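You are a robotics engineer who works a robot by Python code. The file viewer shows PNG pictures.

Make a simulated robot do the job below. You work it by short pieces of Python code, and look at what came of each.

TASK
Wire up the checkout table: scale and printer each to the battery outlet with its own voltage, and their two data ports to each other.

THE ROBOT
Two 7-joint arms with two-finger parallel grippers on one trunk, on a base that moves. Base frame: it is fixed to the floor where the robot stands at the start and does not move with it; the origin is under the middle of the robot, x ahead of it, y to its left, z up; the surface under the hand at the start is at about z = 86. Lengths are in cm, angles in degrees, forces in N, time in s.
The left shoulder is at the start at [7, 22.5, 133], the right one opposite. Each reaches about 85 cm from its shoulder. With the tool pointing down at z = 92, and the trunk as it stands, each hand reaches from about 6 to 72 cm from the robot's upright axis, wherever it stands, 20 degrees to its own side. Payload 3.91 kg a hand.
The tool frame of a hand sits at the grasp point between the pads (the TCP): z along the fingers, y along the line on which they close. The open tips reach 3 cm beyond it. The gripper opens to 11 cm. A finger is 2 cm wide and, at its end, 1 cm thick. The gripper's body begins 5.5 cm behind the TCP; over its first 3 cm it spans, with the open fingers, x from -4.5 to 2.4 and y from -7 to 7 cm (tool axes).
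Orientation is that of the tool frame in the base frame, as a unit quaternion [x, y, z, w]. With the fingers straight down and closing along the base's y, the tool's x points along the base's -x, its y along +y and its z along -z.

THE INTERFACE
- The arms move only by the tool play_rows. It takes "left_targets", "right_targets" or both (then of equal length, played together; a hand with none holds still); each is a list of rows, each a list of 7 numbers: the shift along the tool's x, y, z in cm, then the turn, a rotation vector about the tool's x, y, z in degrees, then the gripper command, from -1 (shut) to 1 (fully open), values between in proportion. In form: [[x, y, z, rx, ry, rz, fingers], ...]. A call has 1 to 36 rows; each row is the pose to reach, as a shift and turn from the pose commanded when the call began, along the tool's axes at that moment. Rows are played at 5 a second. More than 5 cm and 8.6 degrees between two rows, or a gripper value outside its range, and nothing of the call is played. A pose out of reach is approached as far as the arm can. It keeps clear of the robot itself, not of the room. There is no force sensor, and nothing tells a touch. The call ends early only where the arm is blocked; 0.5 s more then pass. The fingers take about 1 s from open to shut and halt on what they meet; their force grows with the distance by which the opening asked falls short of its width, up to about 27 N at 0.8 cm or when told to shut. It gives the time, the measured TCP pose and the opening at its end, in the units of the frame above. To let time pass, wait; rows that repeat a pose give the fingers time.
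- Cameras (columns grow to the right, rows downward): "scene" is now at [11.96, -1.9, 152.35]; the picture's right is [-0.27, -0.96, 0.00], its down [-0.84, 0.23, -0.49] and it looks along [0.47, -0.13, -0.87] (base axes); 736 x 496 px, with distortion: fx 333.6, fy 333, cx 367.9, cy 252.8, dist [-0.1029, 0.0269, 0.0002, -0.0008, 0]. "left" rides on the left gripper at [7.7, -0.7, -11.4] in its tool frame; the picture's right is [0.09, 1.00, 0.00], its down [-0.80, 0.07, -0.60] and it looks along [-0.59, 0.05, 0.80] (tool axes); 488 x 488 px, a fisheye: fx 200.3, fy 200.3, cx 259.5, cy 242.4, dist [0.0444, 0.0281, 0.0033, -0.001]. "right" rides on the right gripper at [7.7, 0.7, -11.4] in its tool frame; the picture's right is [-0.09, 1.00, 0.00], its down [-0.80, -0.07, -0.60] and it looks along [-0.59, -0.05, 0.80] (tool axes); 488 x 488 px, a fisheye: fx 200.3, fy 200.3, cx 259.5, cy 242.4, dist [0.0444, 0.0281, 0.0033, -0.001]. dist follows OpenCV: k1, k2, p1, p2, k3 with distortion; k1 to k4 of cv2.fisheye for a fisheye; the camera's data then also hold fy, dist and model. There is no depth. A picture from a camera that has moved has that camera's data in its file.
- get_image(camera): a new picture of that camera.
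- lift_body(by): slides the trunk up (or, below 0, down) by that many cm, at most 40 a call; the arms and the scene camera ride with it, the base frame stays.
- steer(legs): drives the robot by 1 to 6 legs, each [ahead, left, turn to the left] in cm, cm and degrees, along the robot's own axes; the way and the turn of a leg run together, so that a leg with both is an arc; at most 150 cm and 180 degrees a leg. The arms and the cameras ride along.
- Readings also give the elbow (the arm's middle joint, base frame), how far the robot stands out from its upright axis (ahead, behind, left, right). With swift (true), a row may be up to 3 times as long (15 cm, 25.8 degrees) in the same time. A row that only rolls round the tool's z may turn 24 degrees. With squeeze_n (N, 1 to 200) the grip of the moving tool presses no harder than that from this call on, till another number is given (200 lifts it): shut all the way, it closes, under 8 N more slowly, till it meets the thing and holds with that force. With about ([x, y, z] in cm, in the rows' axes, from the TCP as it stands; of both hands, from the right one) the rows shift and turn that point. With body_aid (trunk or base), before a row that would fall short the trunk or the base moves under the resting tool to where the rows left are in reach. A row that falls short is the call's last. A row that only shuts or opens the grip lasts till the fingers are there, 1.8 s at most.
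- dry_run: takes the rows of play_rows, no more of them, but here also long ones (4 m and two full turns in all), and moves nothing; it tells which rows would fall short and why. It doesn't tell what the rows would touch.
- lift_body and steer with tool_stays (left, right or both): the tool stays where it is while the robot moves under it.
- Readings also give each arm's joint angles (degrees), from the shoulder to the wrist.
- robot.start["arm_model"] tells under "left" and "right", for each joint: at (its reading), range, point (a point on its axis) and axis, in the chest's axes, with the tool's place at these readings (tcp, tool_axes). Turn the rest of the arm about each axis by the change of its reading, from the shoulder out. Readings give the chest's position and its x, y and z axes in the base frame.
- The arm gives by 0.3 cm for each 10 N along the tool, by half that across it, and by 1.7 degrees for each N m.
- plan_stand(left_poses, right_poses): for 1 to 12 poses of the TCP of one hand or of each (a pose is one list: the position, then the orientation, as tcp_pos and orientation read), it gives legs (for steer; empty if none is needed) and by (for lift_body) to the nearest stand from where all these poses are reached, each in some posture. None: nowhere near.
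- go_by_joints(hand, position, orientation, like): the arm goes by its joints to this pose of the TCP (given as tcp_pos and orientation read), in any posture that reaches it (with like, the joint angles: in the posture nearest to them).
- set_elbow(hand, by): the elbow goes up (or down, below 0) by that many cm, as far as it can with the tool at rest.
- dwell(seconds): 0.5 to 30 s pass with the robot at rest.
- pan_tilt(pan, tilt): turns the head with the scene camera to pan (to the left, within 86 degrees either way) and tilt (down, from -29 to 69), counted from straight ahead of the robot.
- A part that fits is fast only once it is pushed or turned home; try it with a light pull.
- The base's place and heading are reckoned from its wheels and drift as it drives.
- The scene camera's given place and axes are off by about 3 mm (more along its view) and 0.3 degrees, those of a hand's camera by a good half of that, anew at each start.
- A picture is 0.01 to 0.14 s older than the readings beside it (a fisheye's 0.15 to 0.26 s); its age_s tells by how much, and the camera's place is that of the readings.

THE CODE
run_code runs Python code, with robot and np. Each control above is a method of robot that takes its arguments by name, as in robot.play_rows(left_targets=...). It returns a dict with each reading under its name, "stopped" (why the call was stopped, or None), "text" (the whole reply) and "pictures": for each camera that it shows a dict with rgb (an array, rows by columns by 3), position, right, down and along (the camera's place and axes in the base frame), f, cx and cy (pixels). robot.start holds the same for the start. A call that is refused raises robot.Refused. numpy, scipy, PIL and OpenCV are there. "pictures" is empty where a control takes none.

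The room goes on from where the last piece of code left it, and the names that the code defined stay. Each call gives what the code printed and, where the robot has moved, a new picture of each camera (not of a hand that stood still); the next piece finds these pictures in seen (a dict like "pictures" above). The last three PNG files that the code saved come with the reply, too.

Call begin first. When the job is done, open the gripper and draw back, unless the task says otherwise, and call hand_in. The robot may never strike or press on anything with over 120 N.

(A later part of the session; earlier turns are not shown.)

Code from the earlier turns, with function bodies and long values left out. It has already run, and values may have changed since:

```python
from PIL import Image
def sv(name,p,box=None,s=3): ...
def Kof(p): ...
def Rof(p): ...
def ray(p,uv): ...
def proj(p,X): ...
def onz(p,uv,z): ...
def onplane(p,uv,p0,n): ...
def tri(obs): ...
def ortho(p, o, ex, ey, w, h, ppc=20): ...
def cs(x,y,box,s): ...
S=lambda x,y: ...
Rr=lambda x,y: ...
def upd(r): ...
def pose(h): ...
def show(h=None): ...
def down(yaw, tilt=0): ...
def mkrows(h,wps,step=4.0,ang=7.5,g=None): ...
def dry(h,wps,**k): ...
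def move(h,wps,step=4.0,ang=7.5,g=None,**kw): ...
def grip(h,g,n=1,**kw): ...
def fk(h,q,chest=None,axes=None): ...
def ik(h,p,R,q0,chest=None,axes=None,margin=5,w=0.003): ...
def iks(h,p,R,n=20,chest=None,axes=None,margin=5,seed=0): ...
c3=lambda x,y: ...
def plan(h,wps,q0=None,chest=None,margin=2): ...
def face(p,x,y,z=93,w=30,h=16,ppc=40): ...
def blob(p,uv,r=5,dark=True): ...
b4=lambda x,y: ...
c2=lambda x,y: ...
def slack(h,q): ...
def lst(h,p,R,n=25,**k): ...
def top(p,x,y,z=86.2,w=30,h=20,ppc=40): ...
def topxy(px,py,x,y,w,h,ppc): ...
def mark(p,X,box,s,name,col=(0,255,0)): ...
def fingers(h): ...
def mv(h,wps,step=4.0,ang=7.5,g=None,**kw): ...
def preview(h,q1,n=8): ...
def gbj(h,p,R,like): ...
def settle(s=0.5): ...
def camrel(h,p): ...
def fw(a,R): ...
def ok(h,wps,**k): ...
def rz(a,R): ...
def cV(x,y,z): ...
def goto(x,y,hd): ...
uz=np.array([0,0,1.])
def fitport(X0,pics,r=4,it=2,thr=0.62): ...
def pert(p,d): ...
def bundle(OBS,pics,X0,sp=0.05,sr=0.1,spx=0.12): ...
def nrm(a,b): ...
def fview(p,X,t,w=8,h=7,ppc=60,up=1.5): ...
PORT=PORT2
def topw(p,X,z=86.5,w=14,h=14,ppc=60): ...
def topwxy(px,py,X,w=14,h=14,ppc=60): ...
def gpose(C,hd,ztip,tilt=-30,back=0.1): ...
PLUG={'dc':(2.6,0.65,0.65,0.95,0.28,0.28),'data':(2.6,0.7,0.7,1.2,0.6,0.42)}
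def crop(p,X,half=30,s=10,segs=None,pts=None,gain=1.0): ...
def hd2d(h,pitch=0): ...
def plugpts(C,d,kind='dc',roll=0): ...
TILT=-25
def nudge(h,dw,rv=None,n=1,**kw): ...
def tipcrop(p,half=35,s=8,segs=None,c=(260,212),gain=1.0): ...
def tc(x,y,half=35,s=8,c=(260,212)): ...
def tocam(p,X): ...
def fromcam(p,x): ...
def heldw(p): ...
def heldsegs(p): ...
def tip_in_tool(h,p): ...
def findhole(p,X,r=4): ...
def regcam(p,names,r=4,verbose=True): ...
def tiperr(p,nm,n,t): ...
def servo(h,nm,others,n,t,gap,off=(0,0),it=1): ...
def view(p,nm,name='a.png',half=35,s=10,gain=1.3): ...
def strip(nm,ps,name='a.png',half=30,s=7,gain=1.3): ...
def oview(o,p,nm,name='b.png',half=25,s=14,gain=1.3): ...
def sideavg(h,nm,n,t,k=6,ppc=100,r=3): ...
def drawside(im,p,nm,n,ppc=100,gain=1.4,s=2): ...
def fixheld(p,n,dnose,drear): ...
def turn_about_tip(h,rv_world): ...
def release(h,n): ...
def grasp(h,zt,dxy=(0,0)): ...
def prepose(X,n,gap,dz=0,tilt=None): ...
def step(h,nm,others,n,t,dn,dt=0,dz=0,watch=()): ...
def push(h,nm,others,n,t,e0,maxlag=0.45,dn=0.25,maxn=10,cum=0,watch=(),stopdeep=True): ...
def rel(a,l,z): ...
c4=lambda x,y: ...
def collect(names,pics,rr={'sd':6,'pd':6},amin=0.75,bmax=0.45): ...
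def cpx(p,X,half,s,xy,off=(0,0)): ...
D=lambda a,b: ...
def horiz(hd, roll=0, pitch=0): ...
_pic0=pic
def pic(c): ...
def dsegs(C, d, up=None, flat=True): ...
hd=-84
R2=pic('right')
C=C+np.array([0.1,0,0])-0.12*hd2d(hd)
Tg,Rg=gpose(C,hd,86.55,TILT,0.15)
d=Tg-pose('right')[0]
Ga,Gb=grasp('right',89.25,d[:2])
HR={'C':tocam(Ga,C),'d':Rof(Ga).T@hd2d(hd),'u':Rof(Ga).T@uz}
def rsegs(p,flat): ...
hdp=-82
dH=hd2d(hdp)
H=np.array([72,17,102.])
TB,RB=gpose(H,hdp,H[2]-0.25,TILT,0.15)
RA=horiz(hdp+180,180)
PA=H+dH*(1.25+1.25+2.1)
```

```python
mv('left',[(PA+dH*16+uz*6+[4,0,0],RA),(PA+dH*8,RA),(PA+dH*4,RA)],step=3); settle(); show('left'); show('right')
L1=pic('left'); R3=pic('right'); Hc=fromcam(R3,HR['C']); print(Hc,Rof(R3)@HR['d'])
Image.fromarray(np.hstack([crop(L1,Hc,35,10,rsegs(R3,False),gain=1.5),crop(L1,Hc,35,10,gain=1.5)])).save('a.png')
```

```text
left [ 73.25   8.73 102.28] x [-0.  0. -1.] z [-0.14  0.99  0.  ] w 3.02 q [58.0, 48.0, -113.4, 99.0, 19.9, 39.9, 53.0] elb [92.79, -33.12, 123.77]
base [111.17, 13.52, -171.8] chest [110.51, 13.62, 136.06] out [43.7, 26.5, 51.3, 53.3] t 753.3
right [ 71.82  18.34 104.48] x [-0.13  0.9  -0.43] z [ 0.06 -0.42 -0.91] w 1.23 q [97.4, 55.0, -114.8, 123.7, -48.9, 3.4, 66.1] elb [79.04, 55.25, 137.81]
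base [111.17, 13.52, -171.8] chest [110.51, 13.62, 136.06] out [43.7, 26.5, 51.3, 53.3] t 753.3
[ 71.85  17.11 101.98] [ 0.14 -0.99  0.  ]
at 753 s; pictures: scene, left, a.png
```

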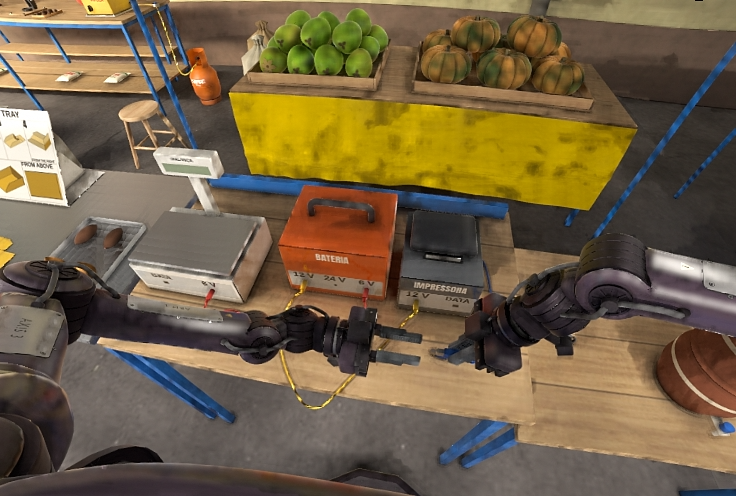

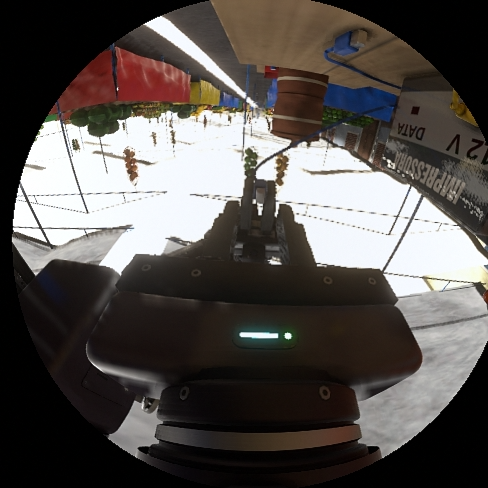

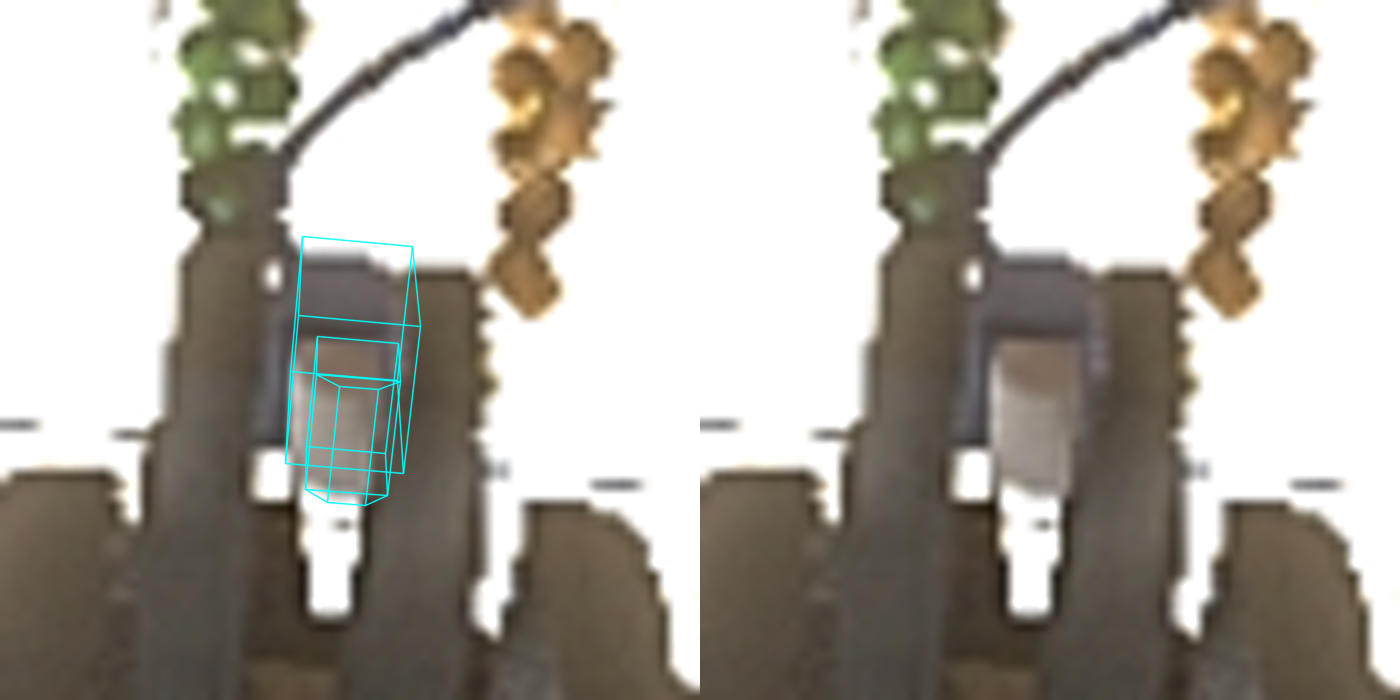

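```python
dpl=Rof(R3)@HR['d']
tA=Hc+dpl*5.6; nudge('left',tA-pose('left')[0],n=3)
R3=pic('right'); Hc=fromcam(R3,HR['C']); tA=Hc+dpl*4.6; print(tA-pose('left')[0])
nudge('left',tA-pose('left')[0],n=2); show('left'); print(tA-pose('left')[0])
L1=pic('left'); R3=pic('right'); p=pic('scene'); Hc=fromcam(R3,HR['C'])
Image.fromarray(np.vstack([np.hstack([crop(L1,Hc+dpl,35,9,gain=1.3),crop(R3,Hc+dpl,35,9,rsegs(R3,False),gain=1.6)]),np.hstack([crop(p,Hc+dpl,35,9,gain=1.3),crop(R3,Hc+dpl,35,9,gain=1.6)])])).save('a.png')
```

```text
[-0.3   1.02  0.28]
left [ 72.42  12.59 102.09] x [-0.  0. -1.] z [-0.14  0.99  0.  ] w 3.02 q [56.6, 42.3, -111.3, 97.1, 19.1, 35.9, 53.0] elb [90.95, -31.25, 122.35]
base [111.17, 13.52, -171.8] chest [110.5, 13.65, 136.06] out [43.8, 26.5, 48.9, 53.3] t 756.0
[ 0.09 -0.03 -0.1 ]
at 756 s; pictures: scene, left, a.png
```

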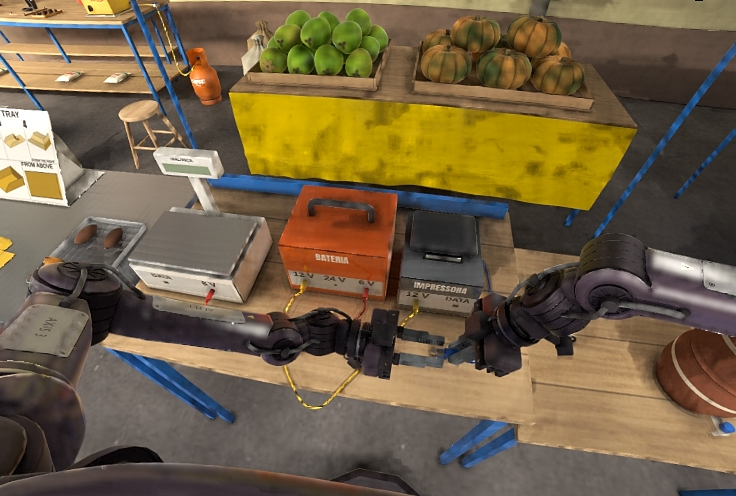

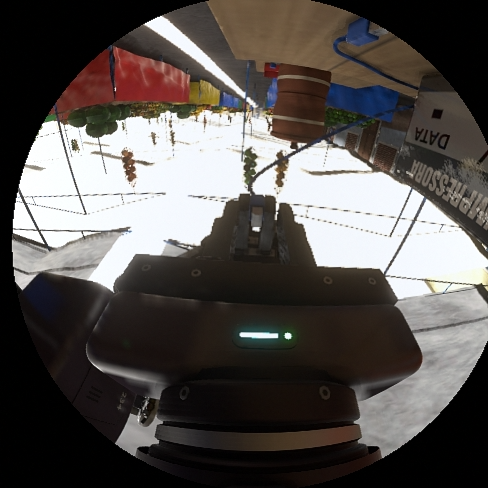

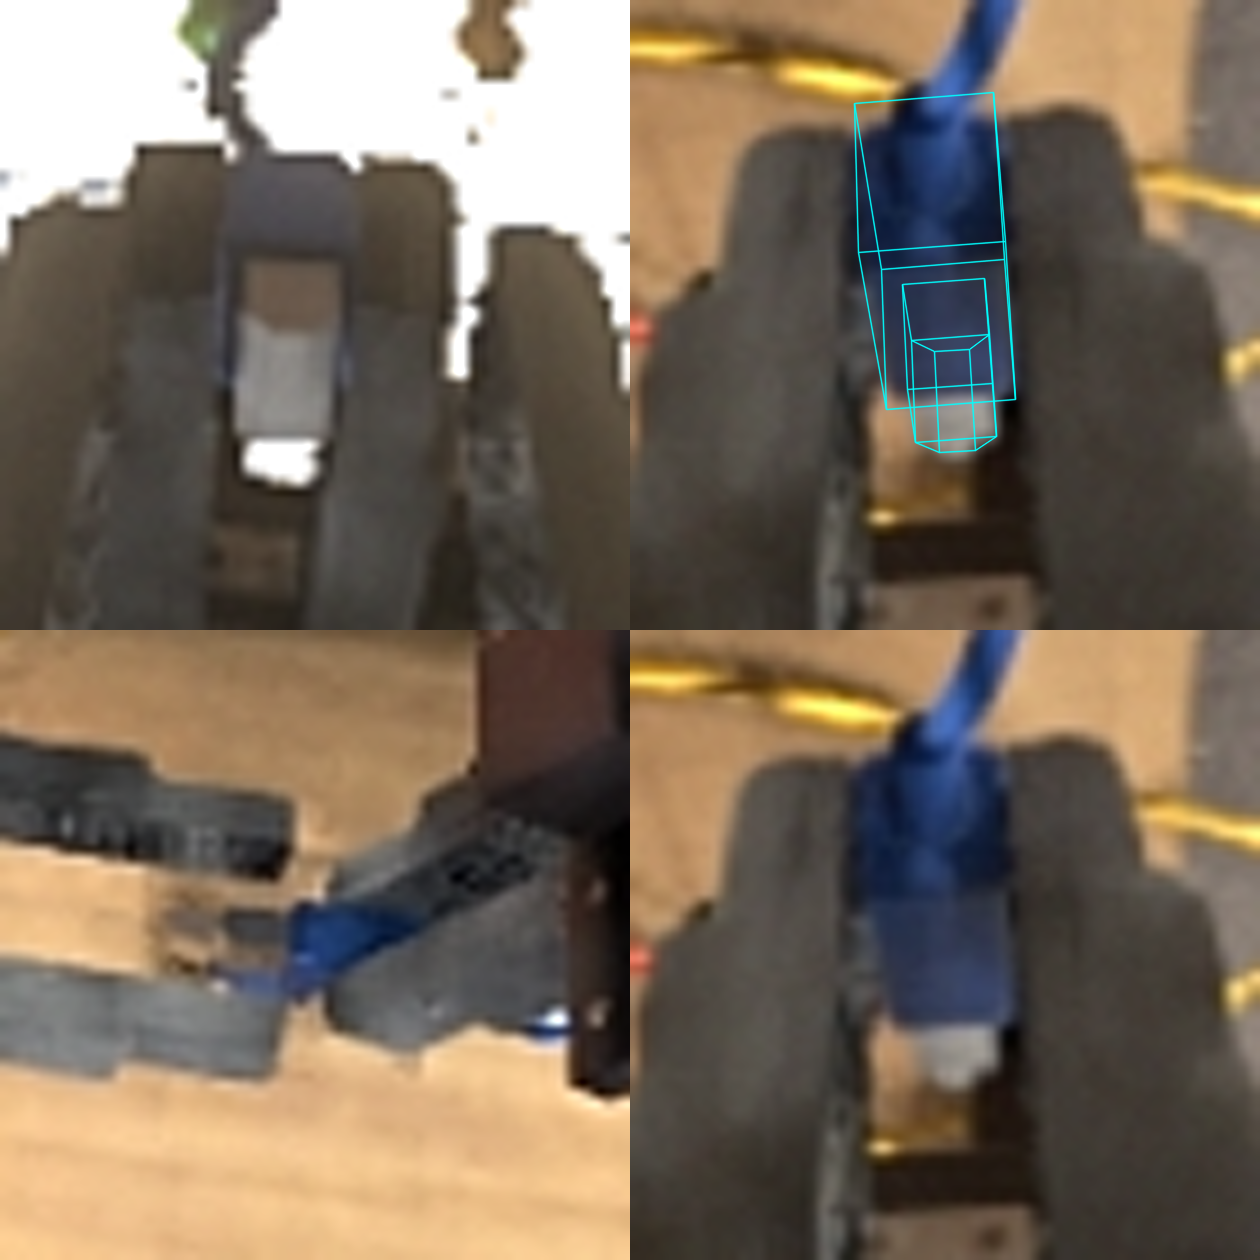

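```python
nudge('left',np.array([0.08,0,-0.08])+dpl*0.22)
grip('left',-1,2); settle(); show('left'); show('right')
L1=pic('left'); R3=pic('right'); p=pic('scene'); Hc=fromcam(R3,HR['C'])
def quad(name='a.png',flat=False):
    L1=pic('left'); R3=pic('right'); p=pic('scene'); Hc=fromcam(R3,HR['C'])
    Image.fromarray(np.vstack([np.hstack([crop(L1,Hc+dpl,35,9,gain=1.3),crop(R3,Hc+dpl,35,9,rsegs(R3,flat),gain=1.6)]),np.hstack([crop(p,Hc+dpl,35,9,gain=1.3),crop(R3,Hc+dpl,35,9,gain=1.6)])])).save(name)
    return L1,R3,p
_=quad()
```

```text
left [ 72.63  12.31 101.9 ] x [ 0.  0. -1.] z [-0.14  0.99  0.  ] w 0.68 q [56.5, 42.7, -111.4, 97.4, 19.1, 36.1, 52.9] elb [91.32, -31.27, 122.8]
base [111.17, 13.52, -171.8] chest [110.5, 13.64, 136.06] out [43.7, 26.5, 49.1, 53.3] t 758.8
right [ 71.82  18.36 104.48] x [-0.13  0.9  -0.43] z [ 0.06 -0.42 -0.91] w 1.23 q [97.4, 55.0, -114.8, 123.8, -48.9, 3.4, 66.1] elb [79.04, 55.25, 137.81]
base [111.17, 13.52, -171.8] chest [110.5, 13.64, 136.06] out [43.7, 26.5, 49.1, 53.3] t 758.8
at 759 s; pictures: scene, left, a.png
```

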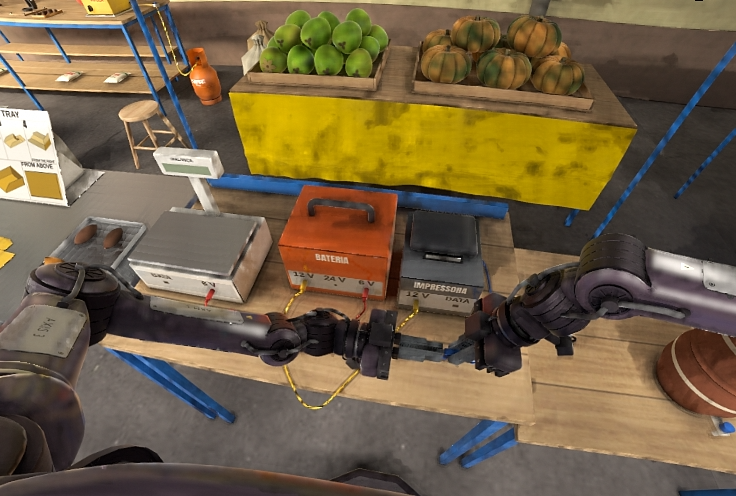

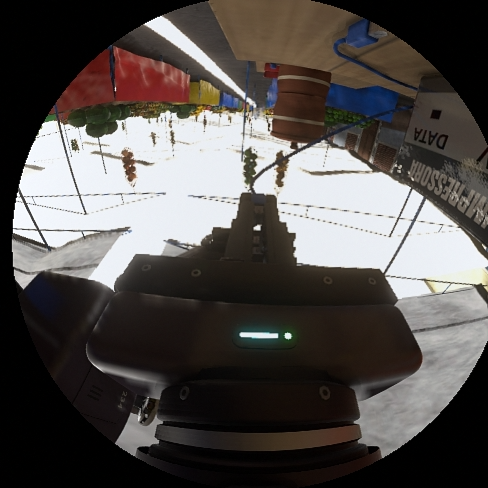

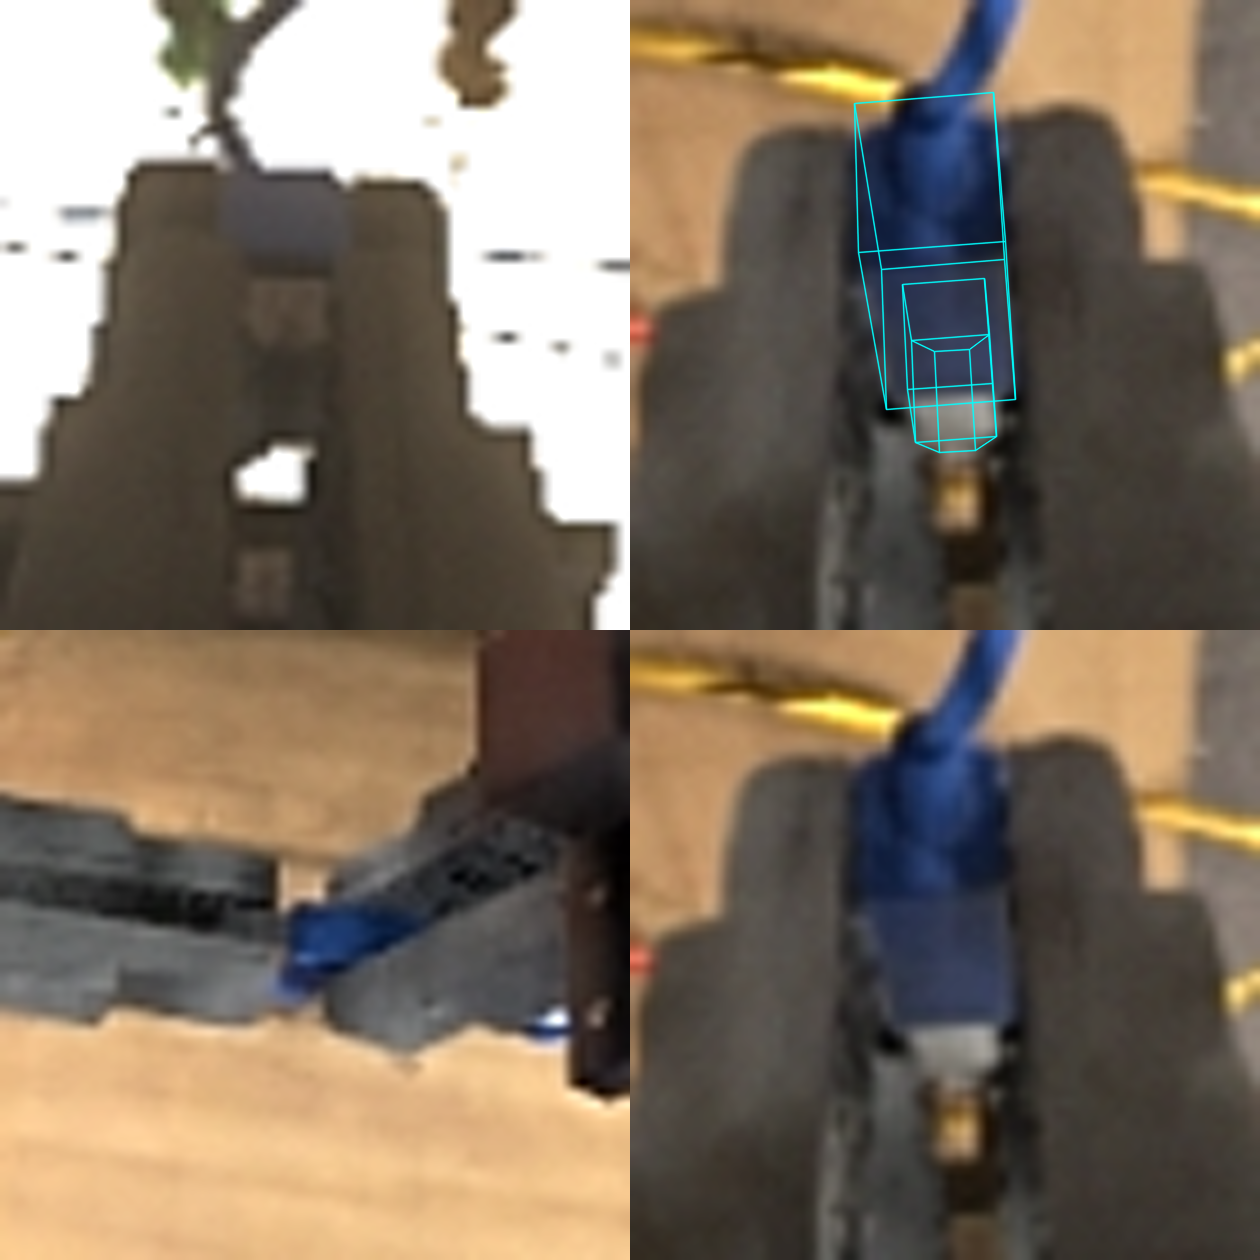

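```python
grip('right',-0.35,3); settle()
R4=pic('right')
rows=[[0,0,0,0,0,-90*(i+1)/9,-1.] for i in range(9)]
print(robot.dry_run(left_targets=rows)['text'])
upd(robot.play_rows(left_targets=rows)); settle(); show('left'); show('right')
L2,R5,p=quad(flat=True)
```

```text
every row is in reach
left [ 72.67  12.4  101.95] x [ 0.99  0.14 -0.  ] z [-0.14  0.99 -0.  ] w 0.68 q [45.0, 45.0, -94.0, 98.2, 3.2, 36.9, 133.9] elb [94.12, -31.7, 120.02]
base [111.17, 13.52, -171.8] chest [110.5, 13.64, 136.03] out [43.7, 26.5, 49.2, 53.2] t 764.6
right [ 71.78  18.36 104.54] x [-0.13  0.9  -0.43] z [ 0.06 -0.42 -0.91] w 3.55 q [97.4, 54.8, -114.6, 123.7, -49.0, 3.6, 66.3] elb [78.5, 55.11, 137.84]
base [111.17, 13.52, -171.8] chest [110.5, 13.64, 136.03] out [43.7, 26.5, 49.2, 53.2] t 764.6
at 765 s; pictures: scene, right, left, a.png
```

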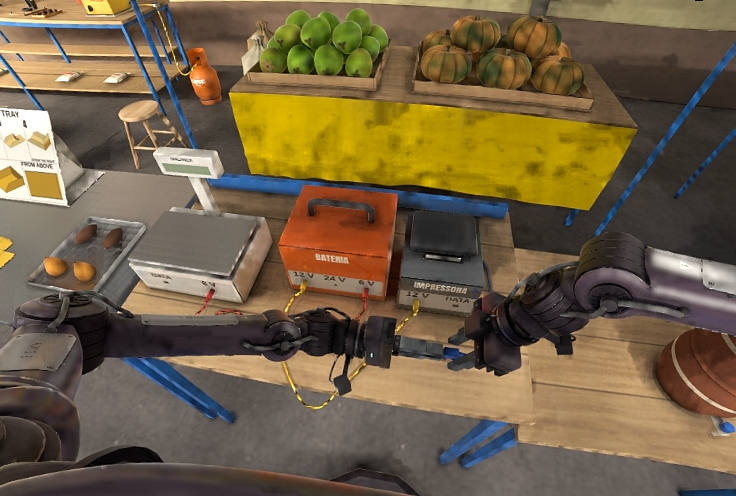

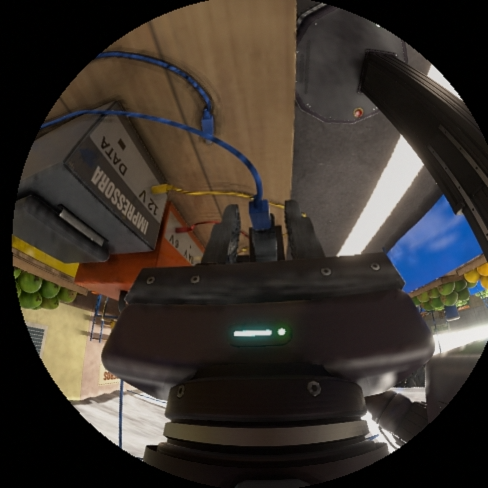

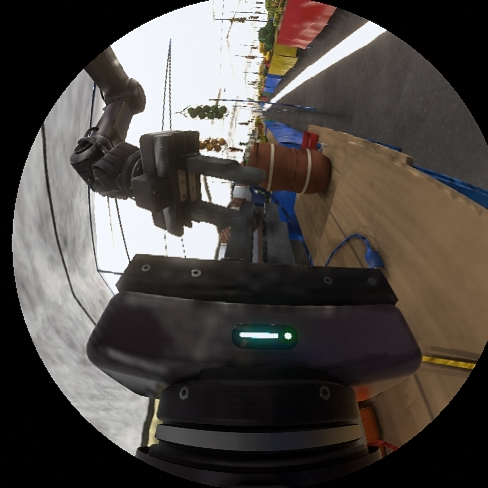

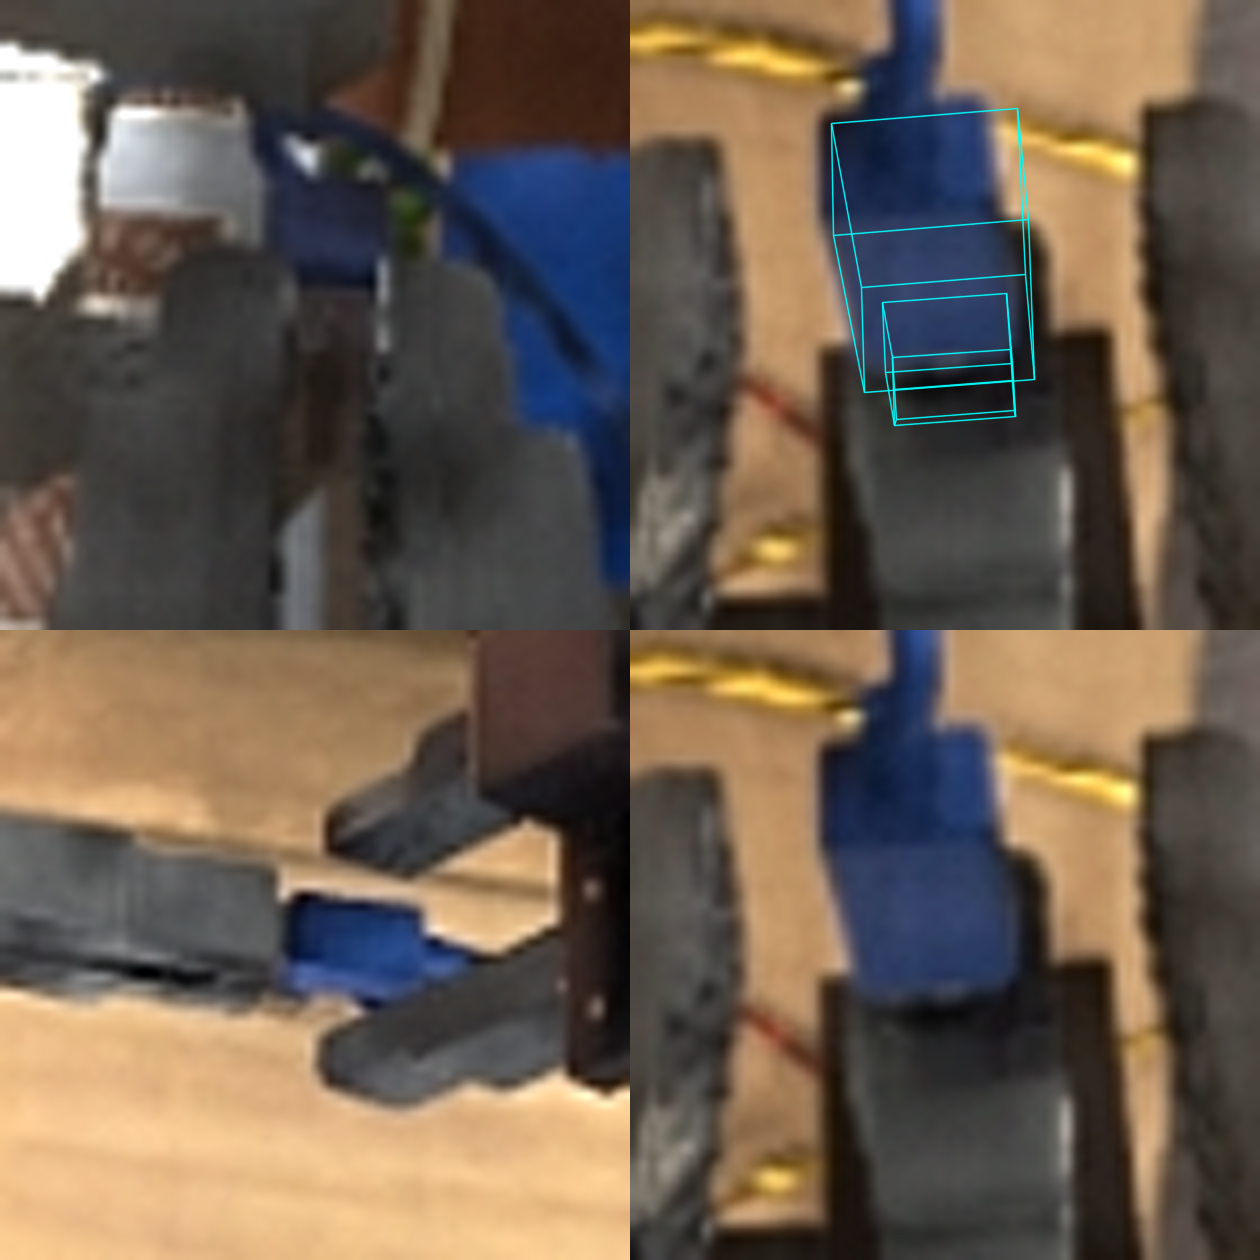

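```python
Hc=fromcam(R5,HR['C'])-0.14*np.array(R5['right'])
yR=pose('right')[1].apply([0,1,0])
nudge('right',-0.14*yR-0.2*uz)
grip('right',-1,2); settle(); show('right'); show('left')
R6=pic('right'); HR['C']=tocam(R6,Hc)
L2,R6,p=quad(flat=True)
```

```text
right [ 71.68  18.26 104.42] x [-0.13  0.9  -0.43] z [ 0.06 -0.42 -0.91] w 1.48 q [97.1, 54.6, -114.7, 123.2, -48.8, 3.5, 66.0] elb [78.79, 55.14, 137.61]
base [111.17, 13.52, -171.8] chest [110.51, 13.64, 136.03] out [43.8, 26.5, 49.2, 53.2] t 768.0
left [ 72.69  12.4  101.95] x [ 0.99  0.14 -0.  ] z [-0.14  0.99 -0.  ] w 0.68 q [45.0, 45.0, -94.1, 98.1, 3.2, 37.1, 133.9] elb [94.12, -31.7, 120.02]
base [111.17, 13.52, -171.8] chest [110.51, 13.64, 136.03] out [43.8, 26.5, 49.2, 53.2] t 768.0
at 768 s; pictures: scene, right, a.png
```

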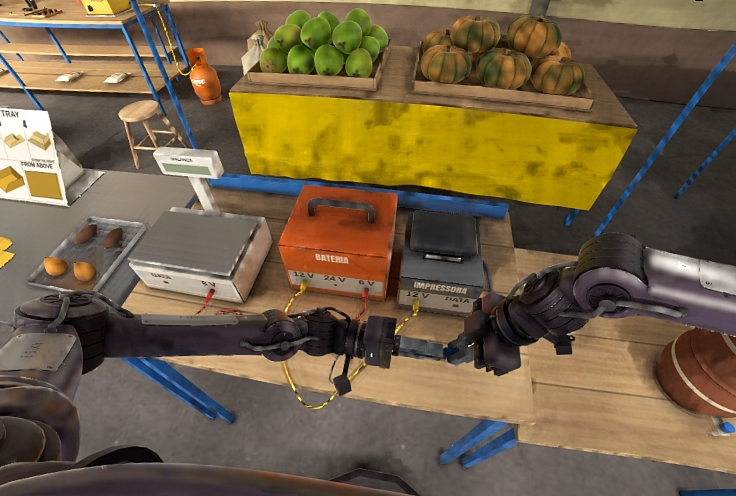

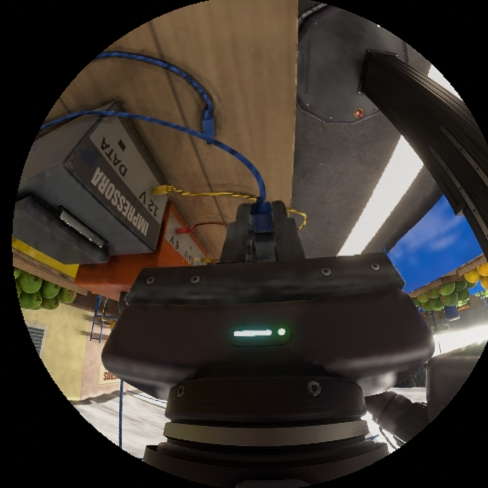

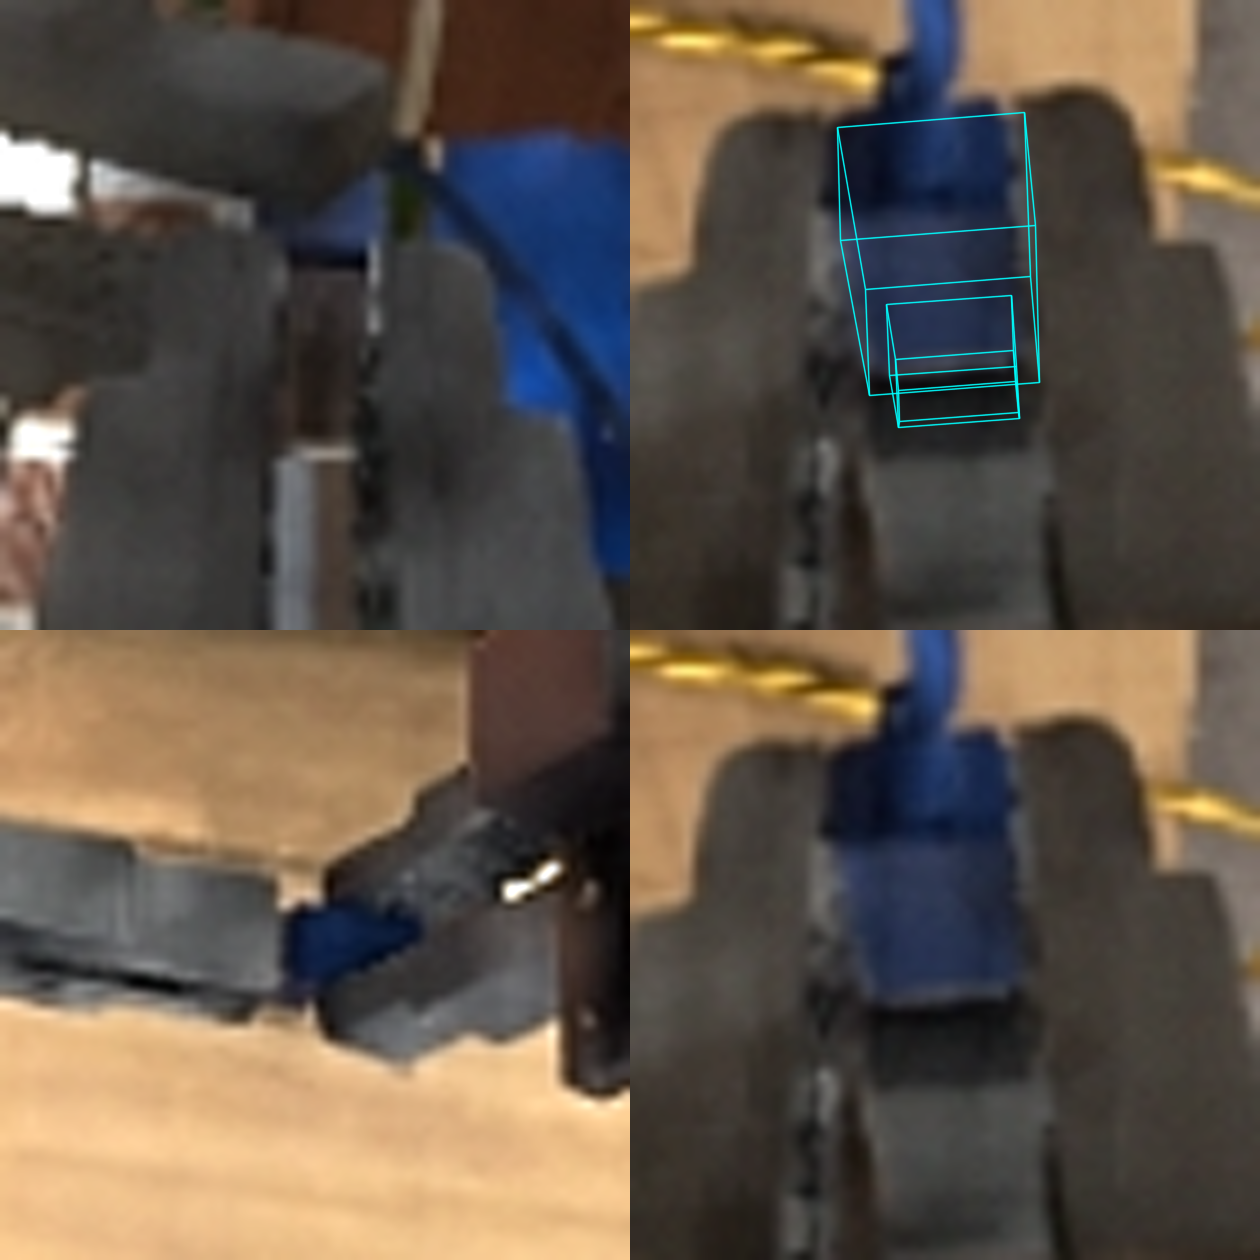

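```python
grip('left',-0.45,3); settle()
La=pic('left'); Ra=pic('right')
nudge('left',dpl*3,n=3); Lb=pic('left'); Rb=pic('right')
nudge('left',dpl*5,n=3); show('right')
Hc=fromcam(Rb,HR['C'])
Image.fromarray(np.vstack([np.hstack([crop(La,Hc+dpl,30,10,gain=1.6),crop(Lb,Hc+dpl,30,10,gain=1.6)]),np.hstack([crop(Rb,Hc+dpl,30,10,rsegs(Rb,True),gain=1.6),crop(Rb,Hc+dpl,30,10,gain=1.6)])])).save('a.png')
```

```text
right [ 71.71  18.22 104.42] x [-0.13  0.9  -0.42] z [ 0.07 -0.42 -0.91] w 1.48 q [97.0, 54.6, -114.7, 123.2, -48.8, 3.5, 66.0] elb [78.79, 55.14, 137.61]
base [111.17, 13.52, -171.8] chest [110.53, 13.59, 136.03] out [43.8, 26.5, 53.1, 53.1] t 773.2
at 773 s; pictures: scene, left, a.png
```

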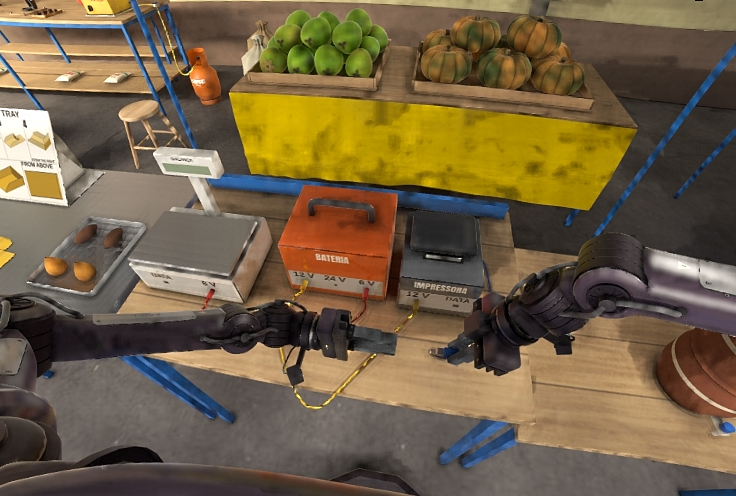

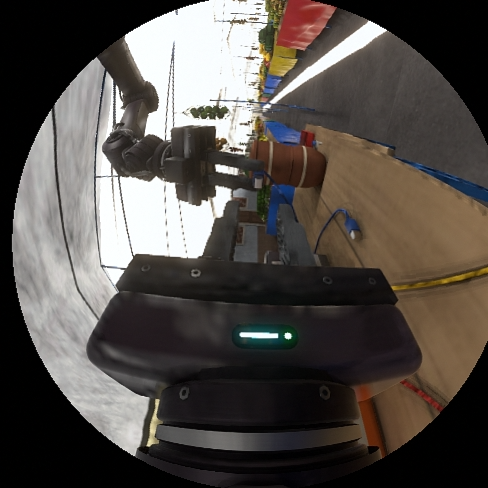

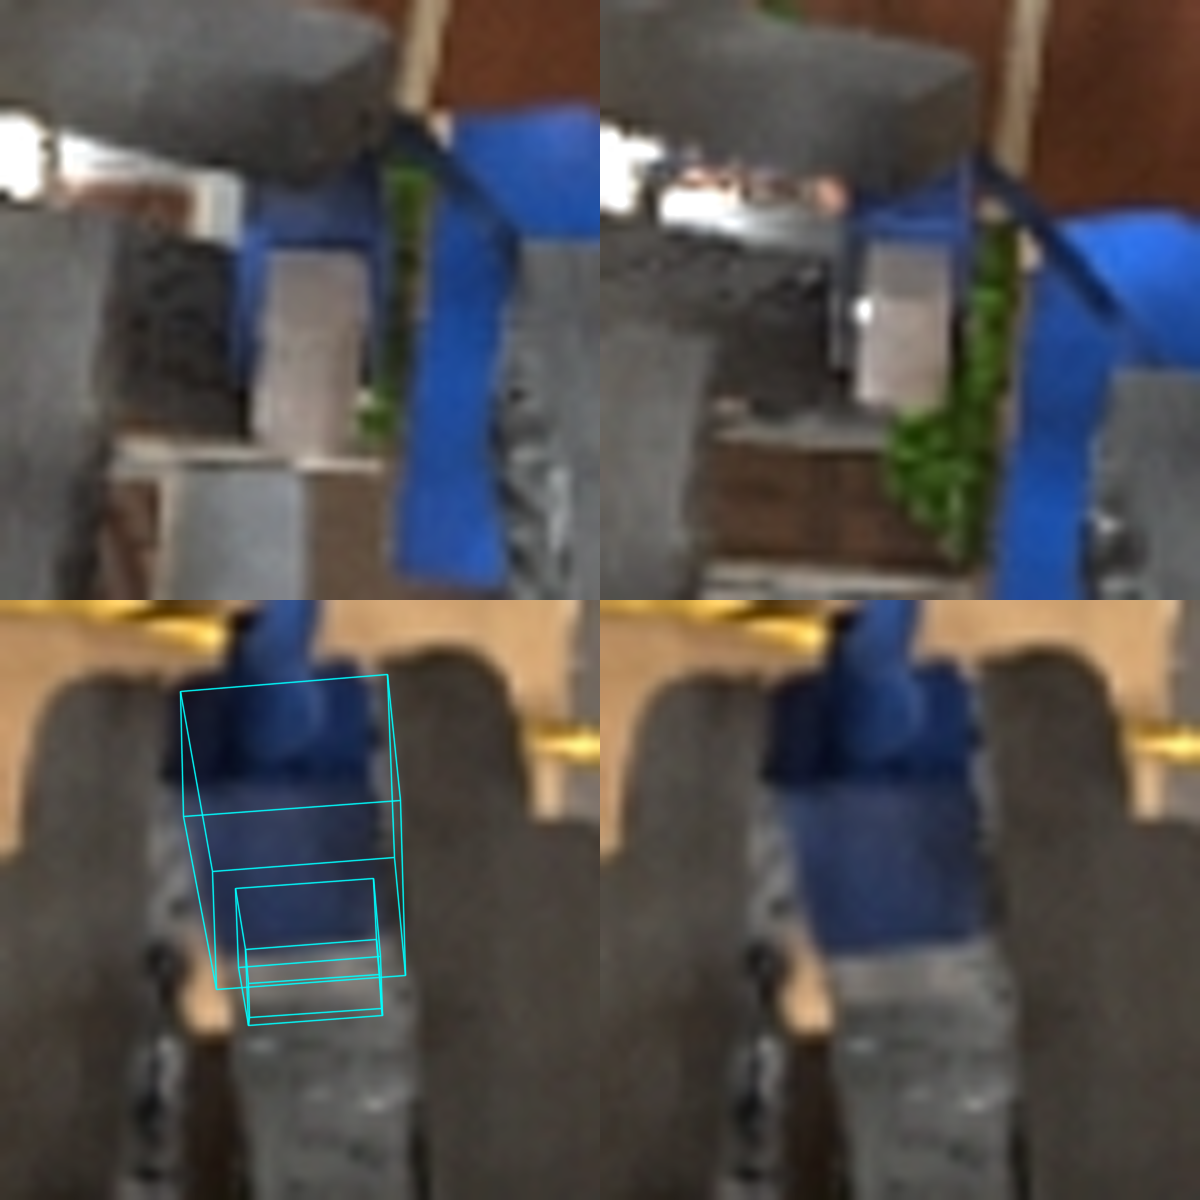

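```python
mv('left',[((76,-4,106),None)],step=3)
mv('right',[((70,19,102),down(55,-25)),((67,20,99),down(8.6,-25))],step=2,ang=6); settle(); show('right')
RP=[pic('right')]
for P_ in [(64,14,97.5),(63,23,96.5),(63.5,18.7,94.5)]:
    mv('right',[(P_,down(8.6,-25))],step=2,ang=5); settle(); RP.append(pic('right'))
Image.fromarray(np.vstack([np.hstack([q['rgb'][60:300,60:460] for q in RP[:2]]),np.hstack([q['rgb'][60:300,60:460] for q in RP[2:4]])])).resize((1600,960),Image.BICUBIC).save('a.png')
for q in RP:
    print([ (k,np.round(findhole(q,PORT[k],7 if k=='pd' else 3)[0]-proj(q,PORT[k]),1),np.round(findhole(q,PORT[k],7 if k=='pd' else 3)[1],2)) for k in ('pd','b24')])
```

```text
right [66.9  20.03 99.07] x [ 0.9   0.13 -0.43] z [-0.42 -0.06 -0.91] w 1.48 q [83.0, 41.1, -109.5, 120.0, -63.9, -40.9, 163.3] elb [74.85, 49.54, 132.76]
base [111.17, 13.52, -171.8] chest [110.5, 13.41, 136.27] out [44.8, 26.5, 57.1, 47.9] t 779.3
[('pd', array([-1.2, -3.3]), array([0.52, 0.34])), ('b24', array([ 1.3, -0.5]), array([0.98, 0.22]))]
[('pd', array([ 0.3, -0.5]), array([0.62, 0.16])), ('b24', array([ 0.7, -0.5]), array([0.96, 0.24]))]
[('pd', array([-1. , -1.1]), array([0.6, 0.1])), ('b24', array([ 0.6, -0.7]), array([0.97, 0.29]))]
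[('pd', array([ 2.6, -0.7]), array([0.28, 0.15])), ('b24', array([0.7, 0.4]), array([0.98, 0.16]))]
at 785 s; pictures: scene, right, left, a.png
```

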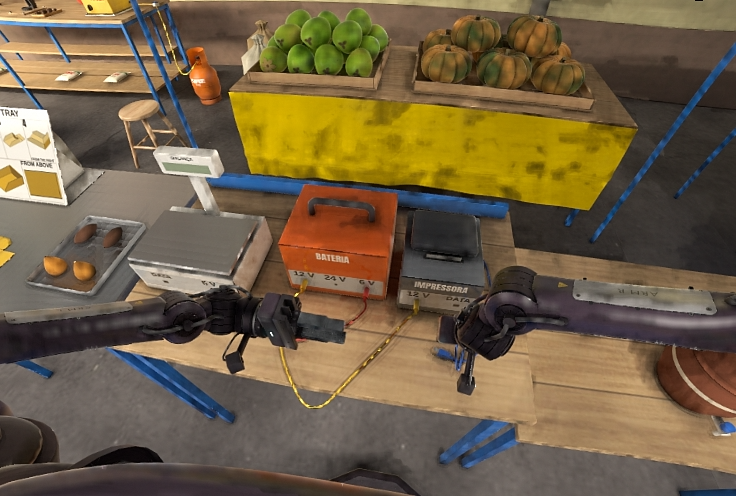

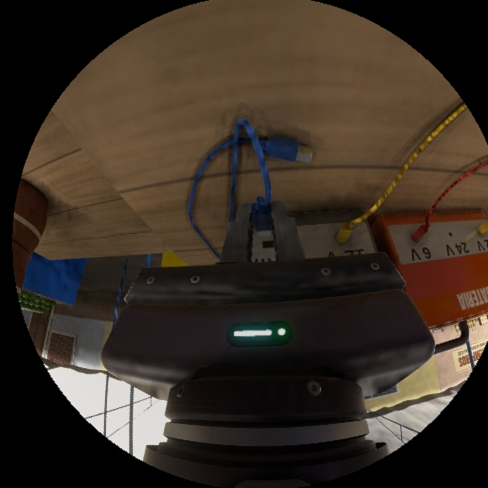

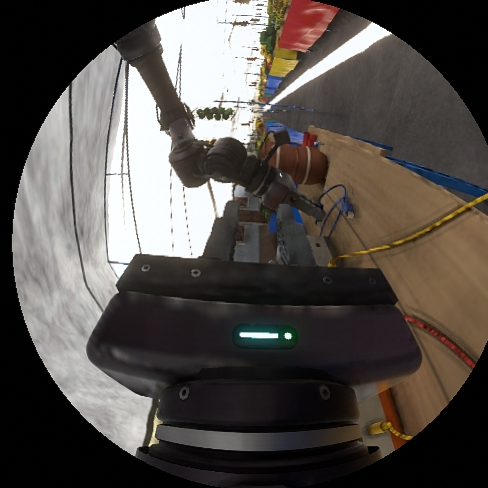

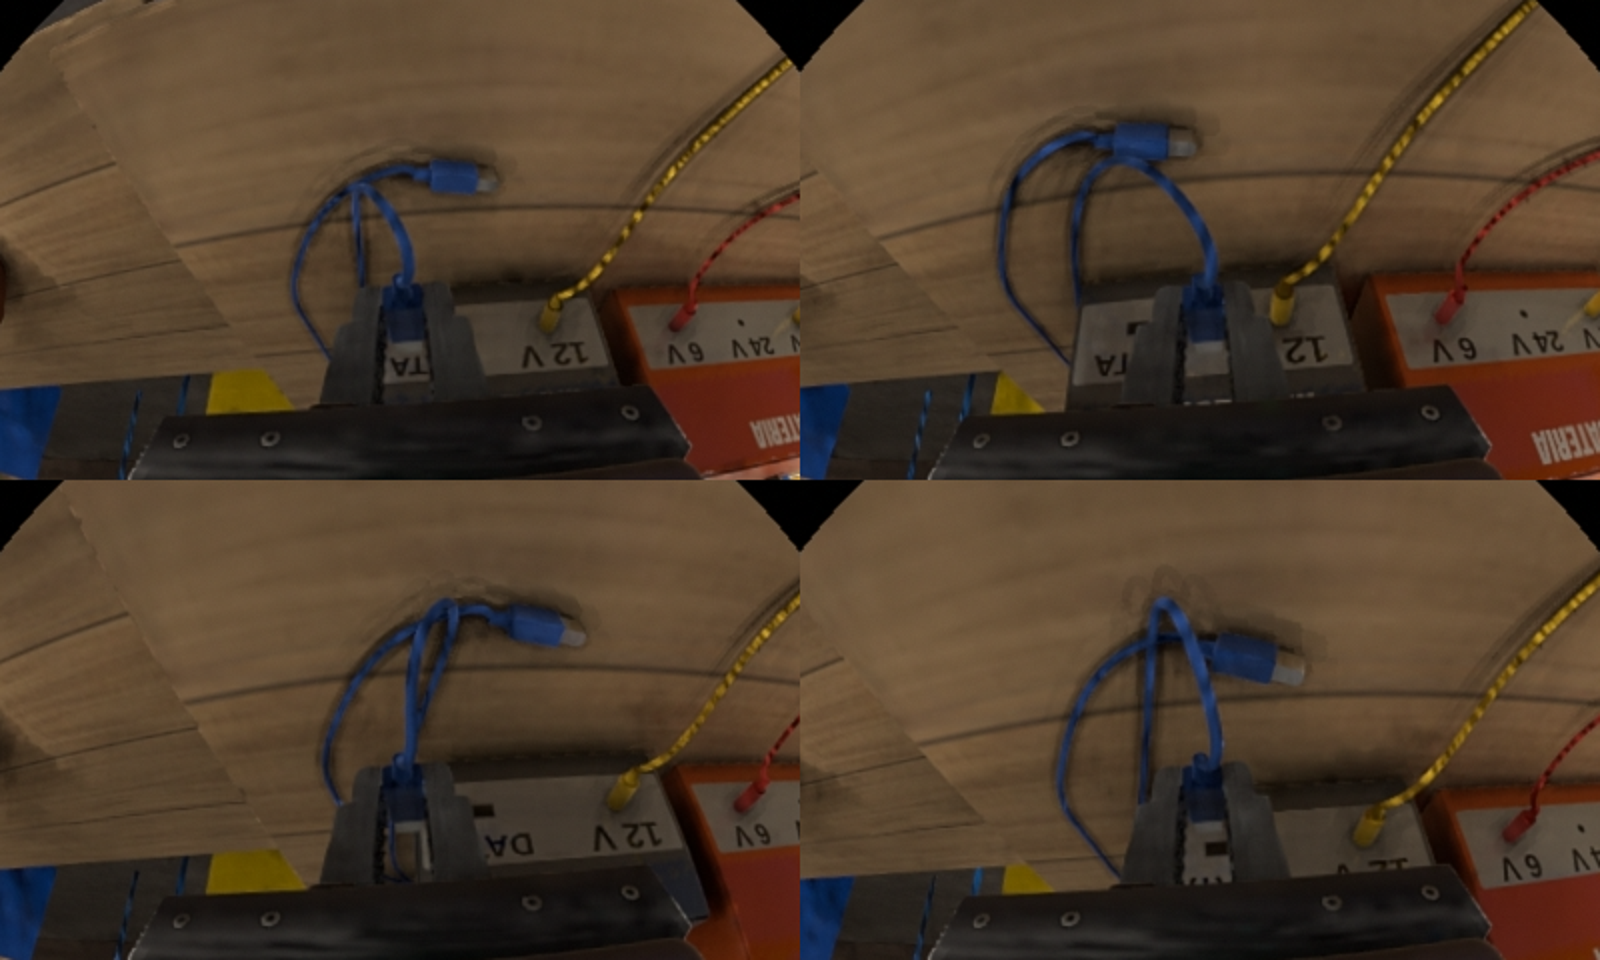

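```python
mv('right',[((71,19.5,98.5),down(8.6,-25))],step=2); settle()
RO=down(8.6-90,-70)
grip('left',0,2)
mv('left',[((76,-2,106),horiz(98,135)),((73,2,104),RO),((69.6,11.5,99),RO)],step=2.5,ang=7); settle(); show('left'); show('right')
Rb=pic('right'); Lb=pic('left'); Hc=fromcam(Rb,HR['C'])
Image.fromarray(np.hstack([crop(Lb,Hc,35,10,rsegs(Rb,True),gain=1.4),crop(Lb,Hc,35,10,gain=1.4)])).save('a.png')
Image.fromarray(np.hstack([crop(Rb,Hc,25,14,rsegs(Rb,True),gain=1.8),crop(Rb,Hc,25,14,gain=1.8)])).save('b.png')
```

```text
left [69.61 11.58 98.92] x [ 0.05 -0.34 -0.94] z [-0.13  0.93 -0.34] w 5.46 q [61.9, 42.7, -106.1, 98.6, -4.1, 22.6, 50.2] elb [89.99, -31.23, 124.72]
base [111.17, 13.52, -171.8] chest [110.36, 13.43, 136.2] out [46.8, 26.5, 48.9, 46.8] t 793.9
right [70.85 19.48 98.44] x [ 0.9   0.14 -0.42] z [-0.42 -0.07 -0.91] w 1.47 q [81.4, 38.2, -110.5, 124.8, -68.5, -45.1, 172.0] elb [74.05, 48.19, 131.94]
base [111.17, 13.52, -171.8] chest [110.36, 13.43, 136.2] out [46.8, 26.5, 48.9, 46.8] t 793.9
at 794 s; pictures: scene, right, left, a.png, b.png
```

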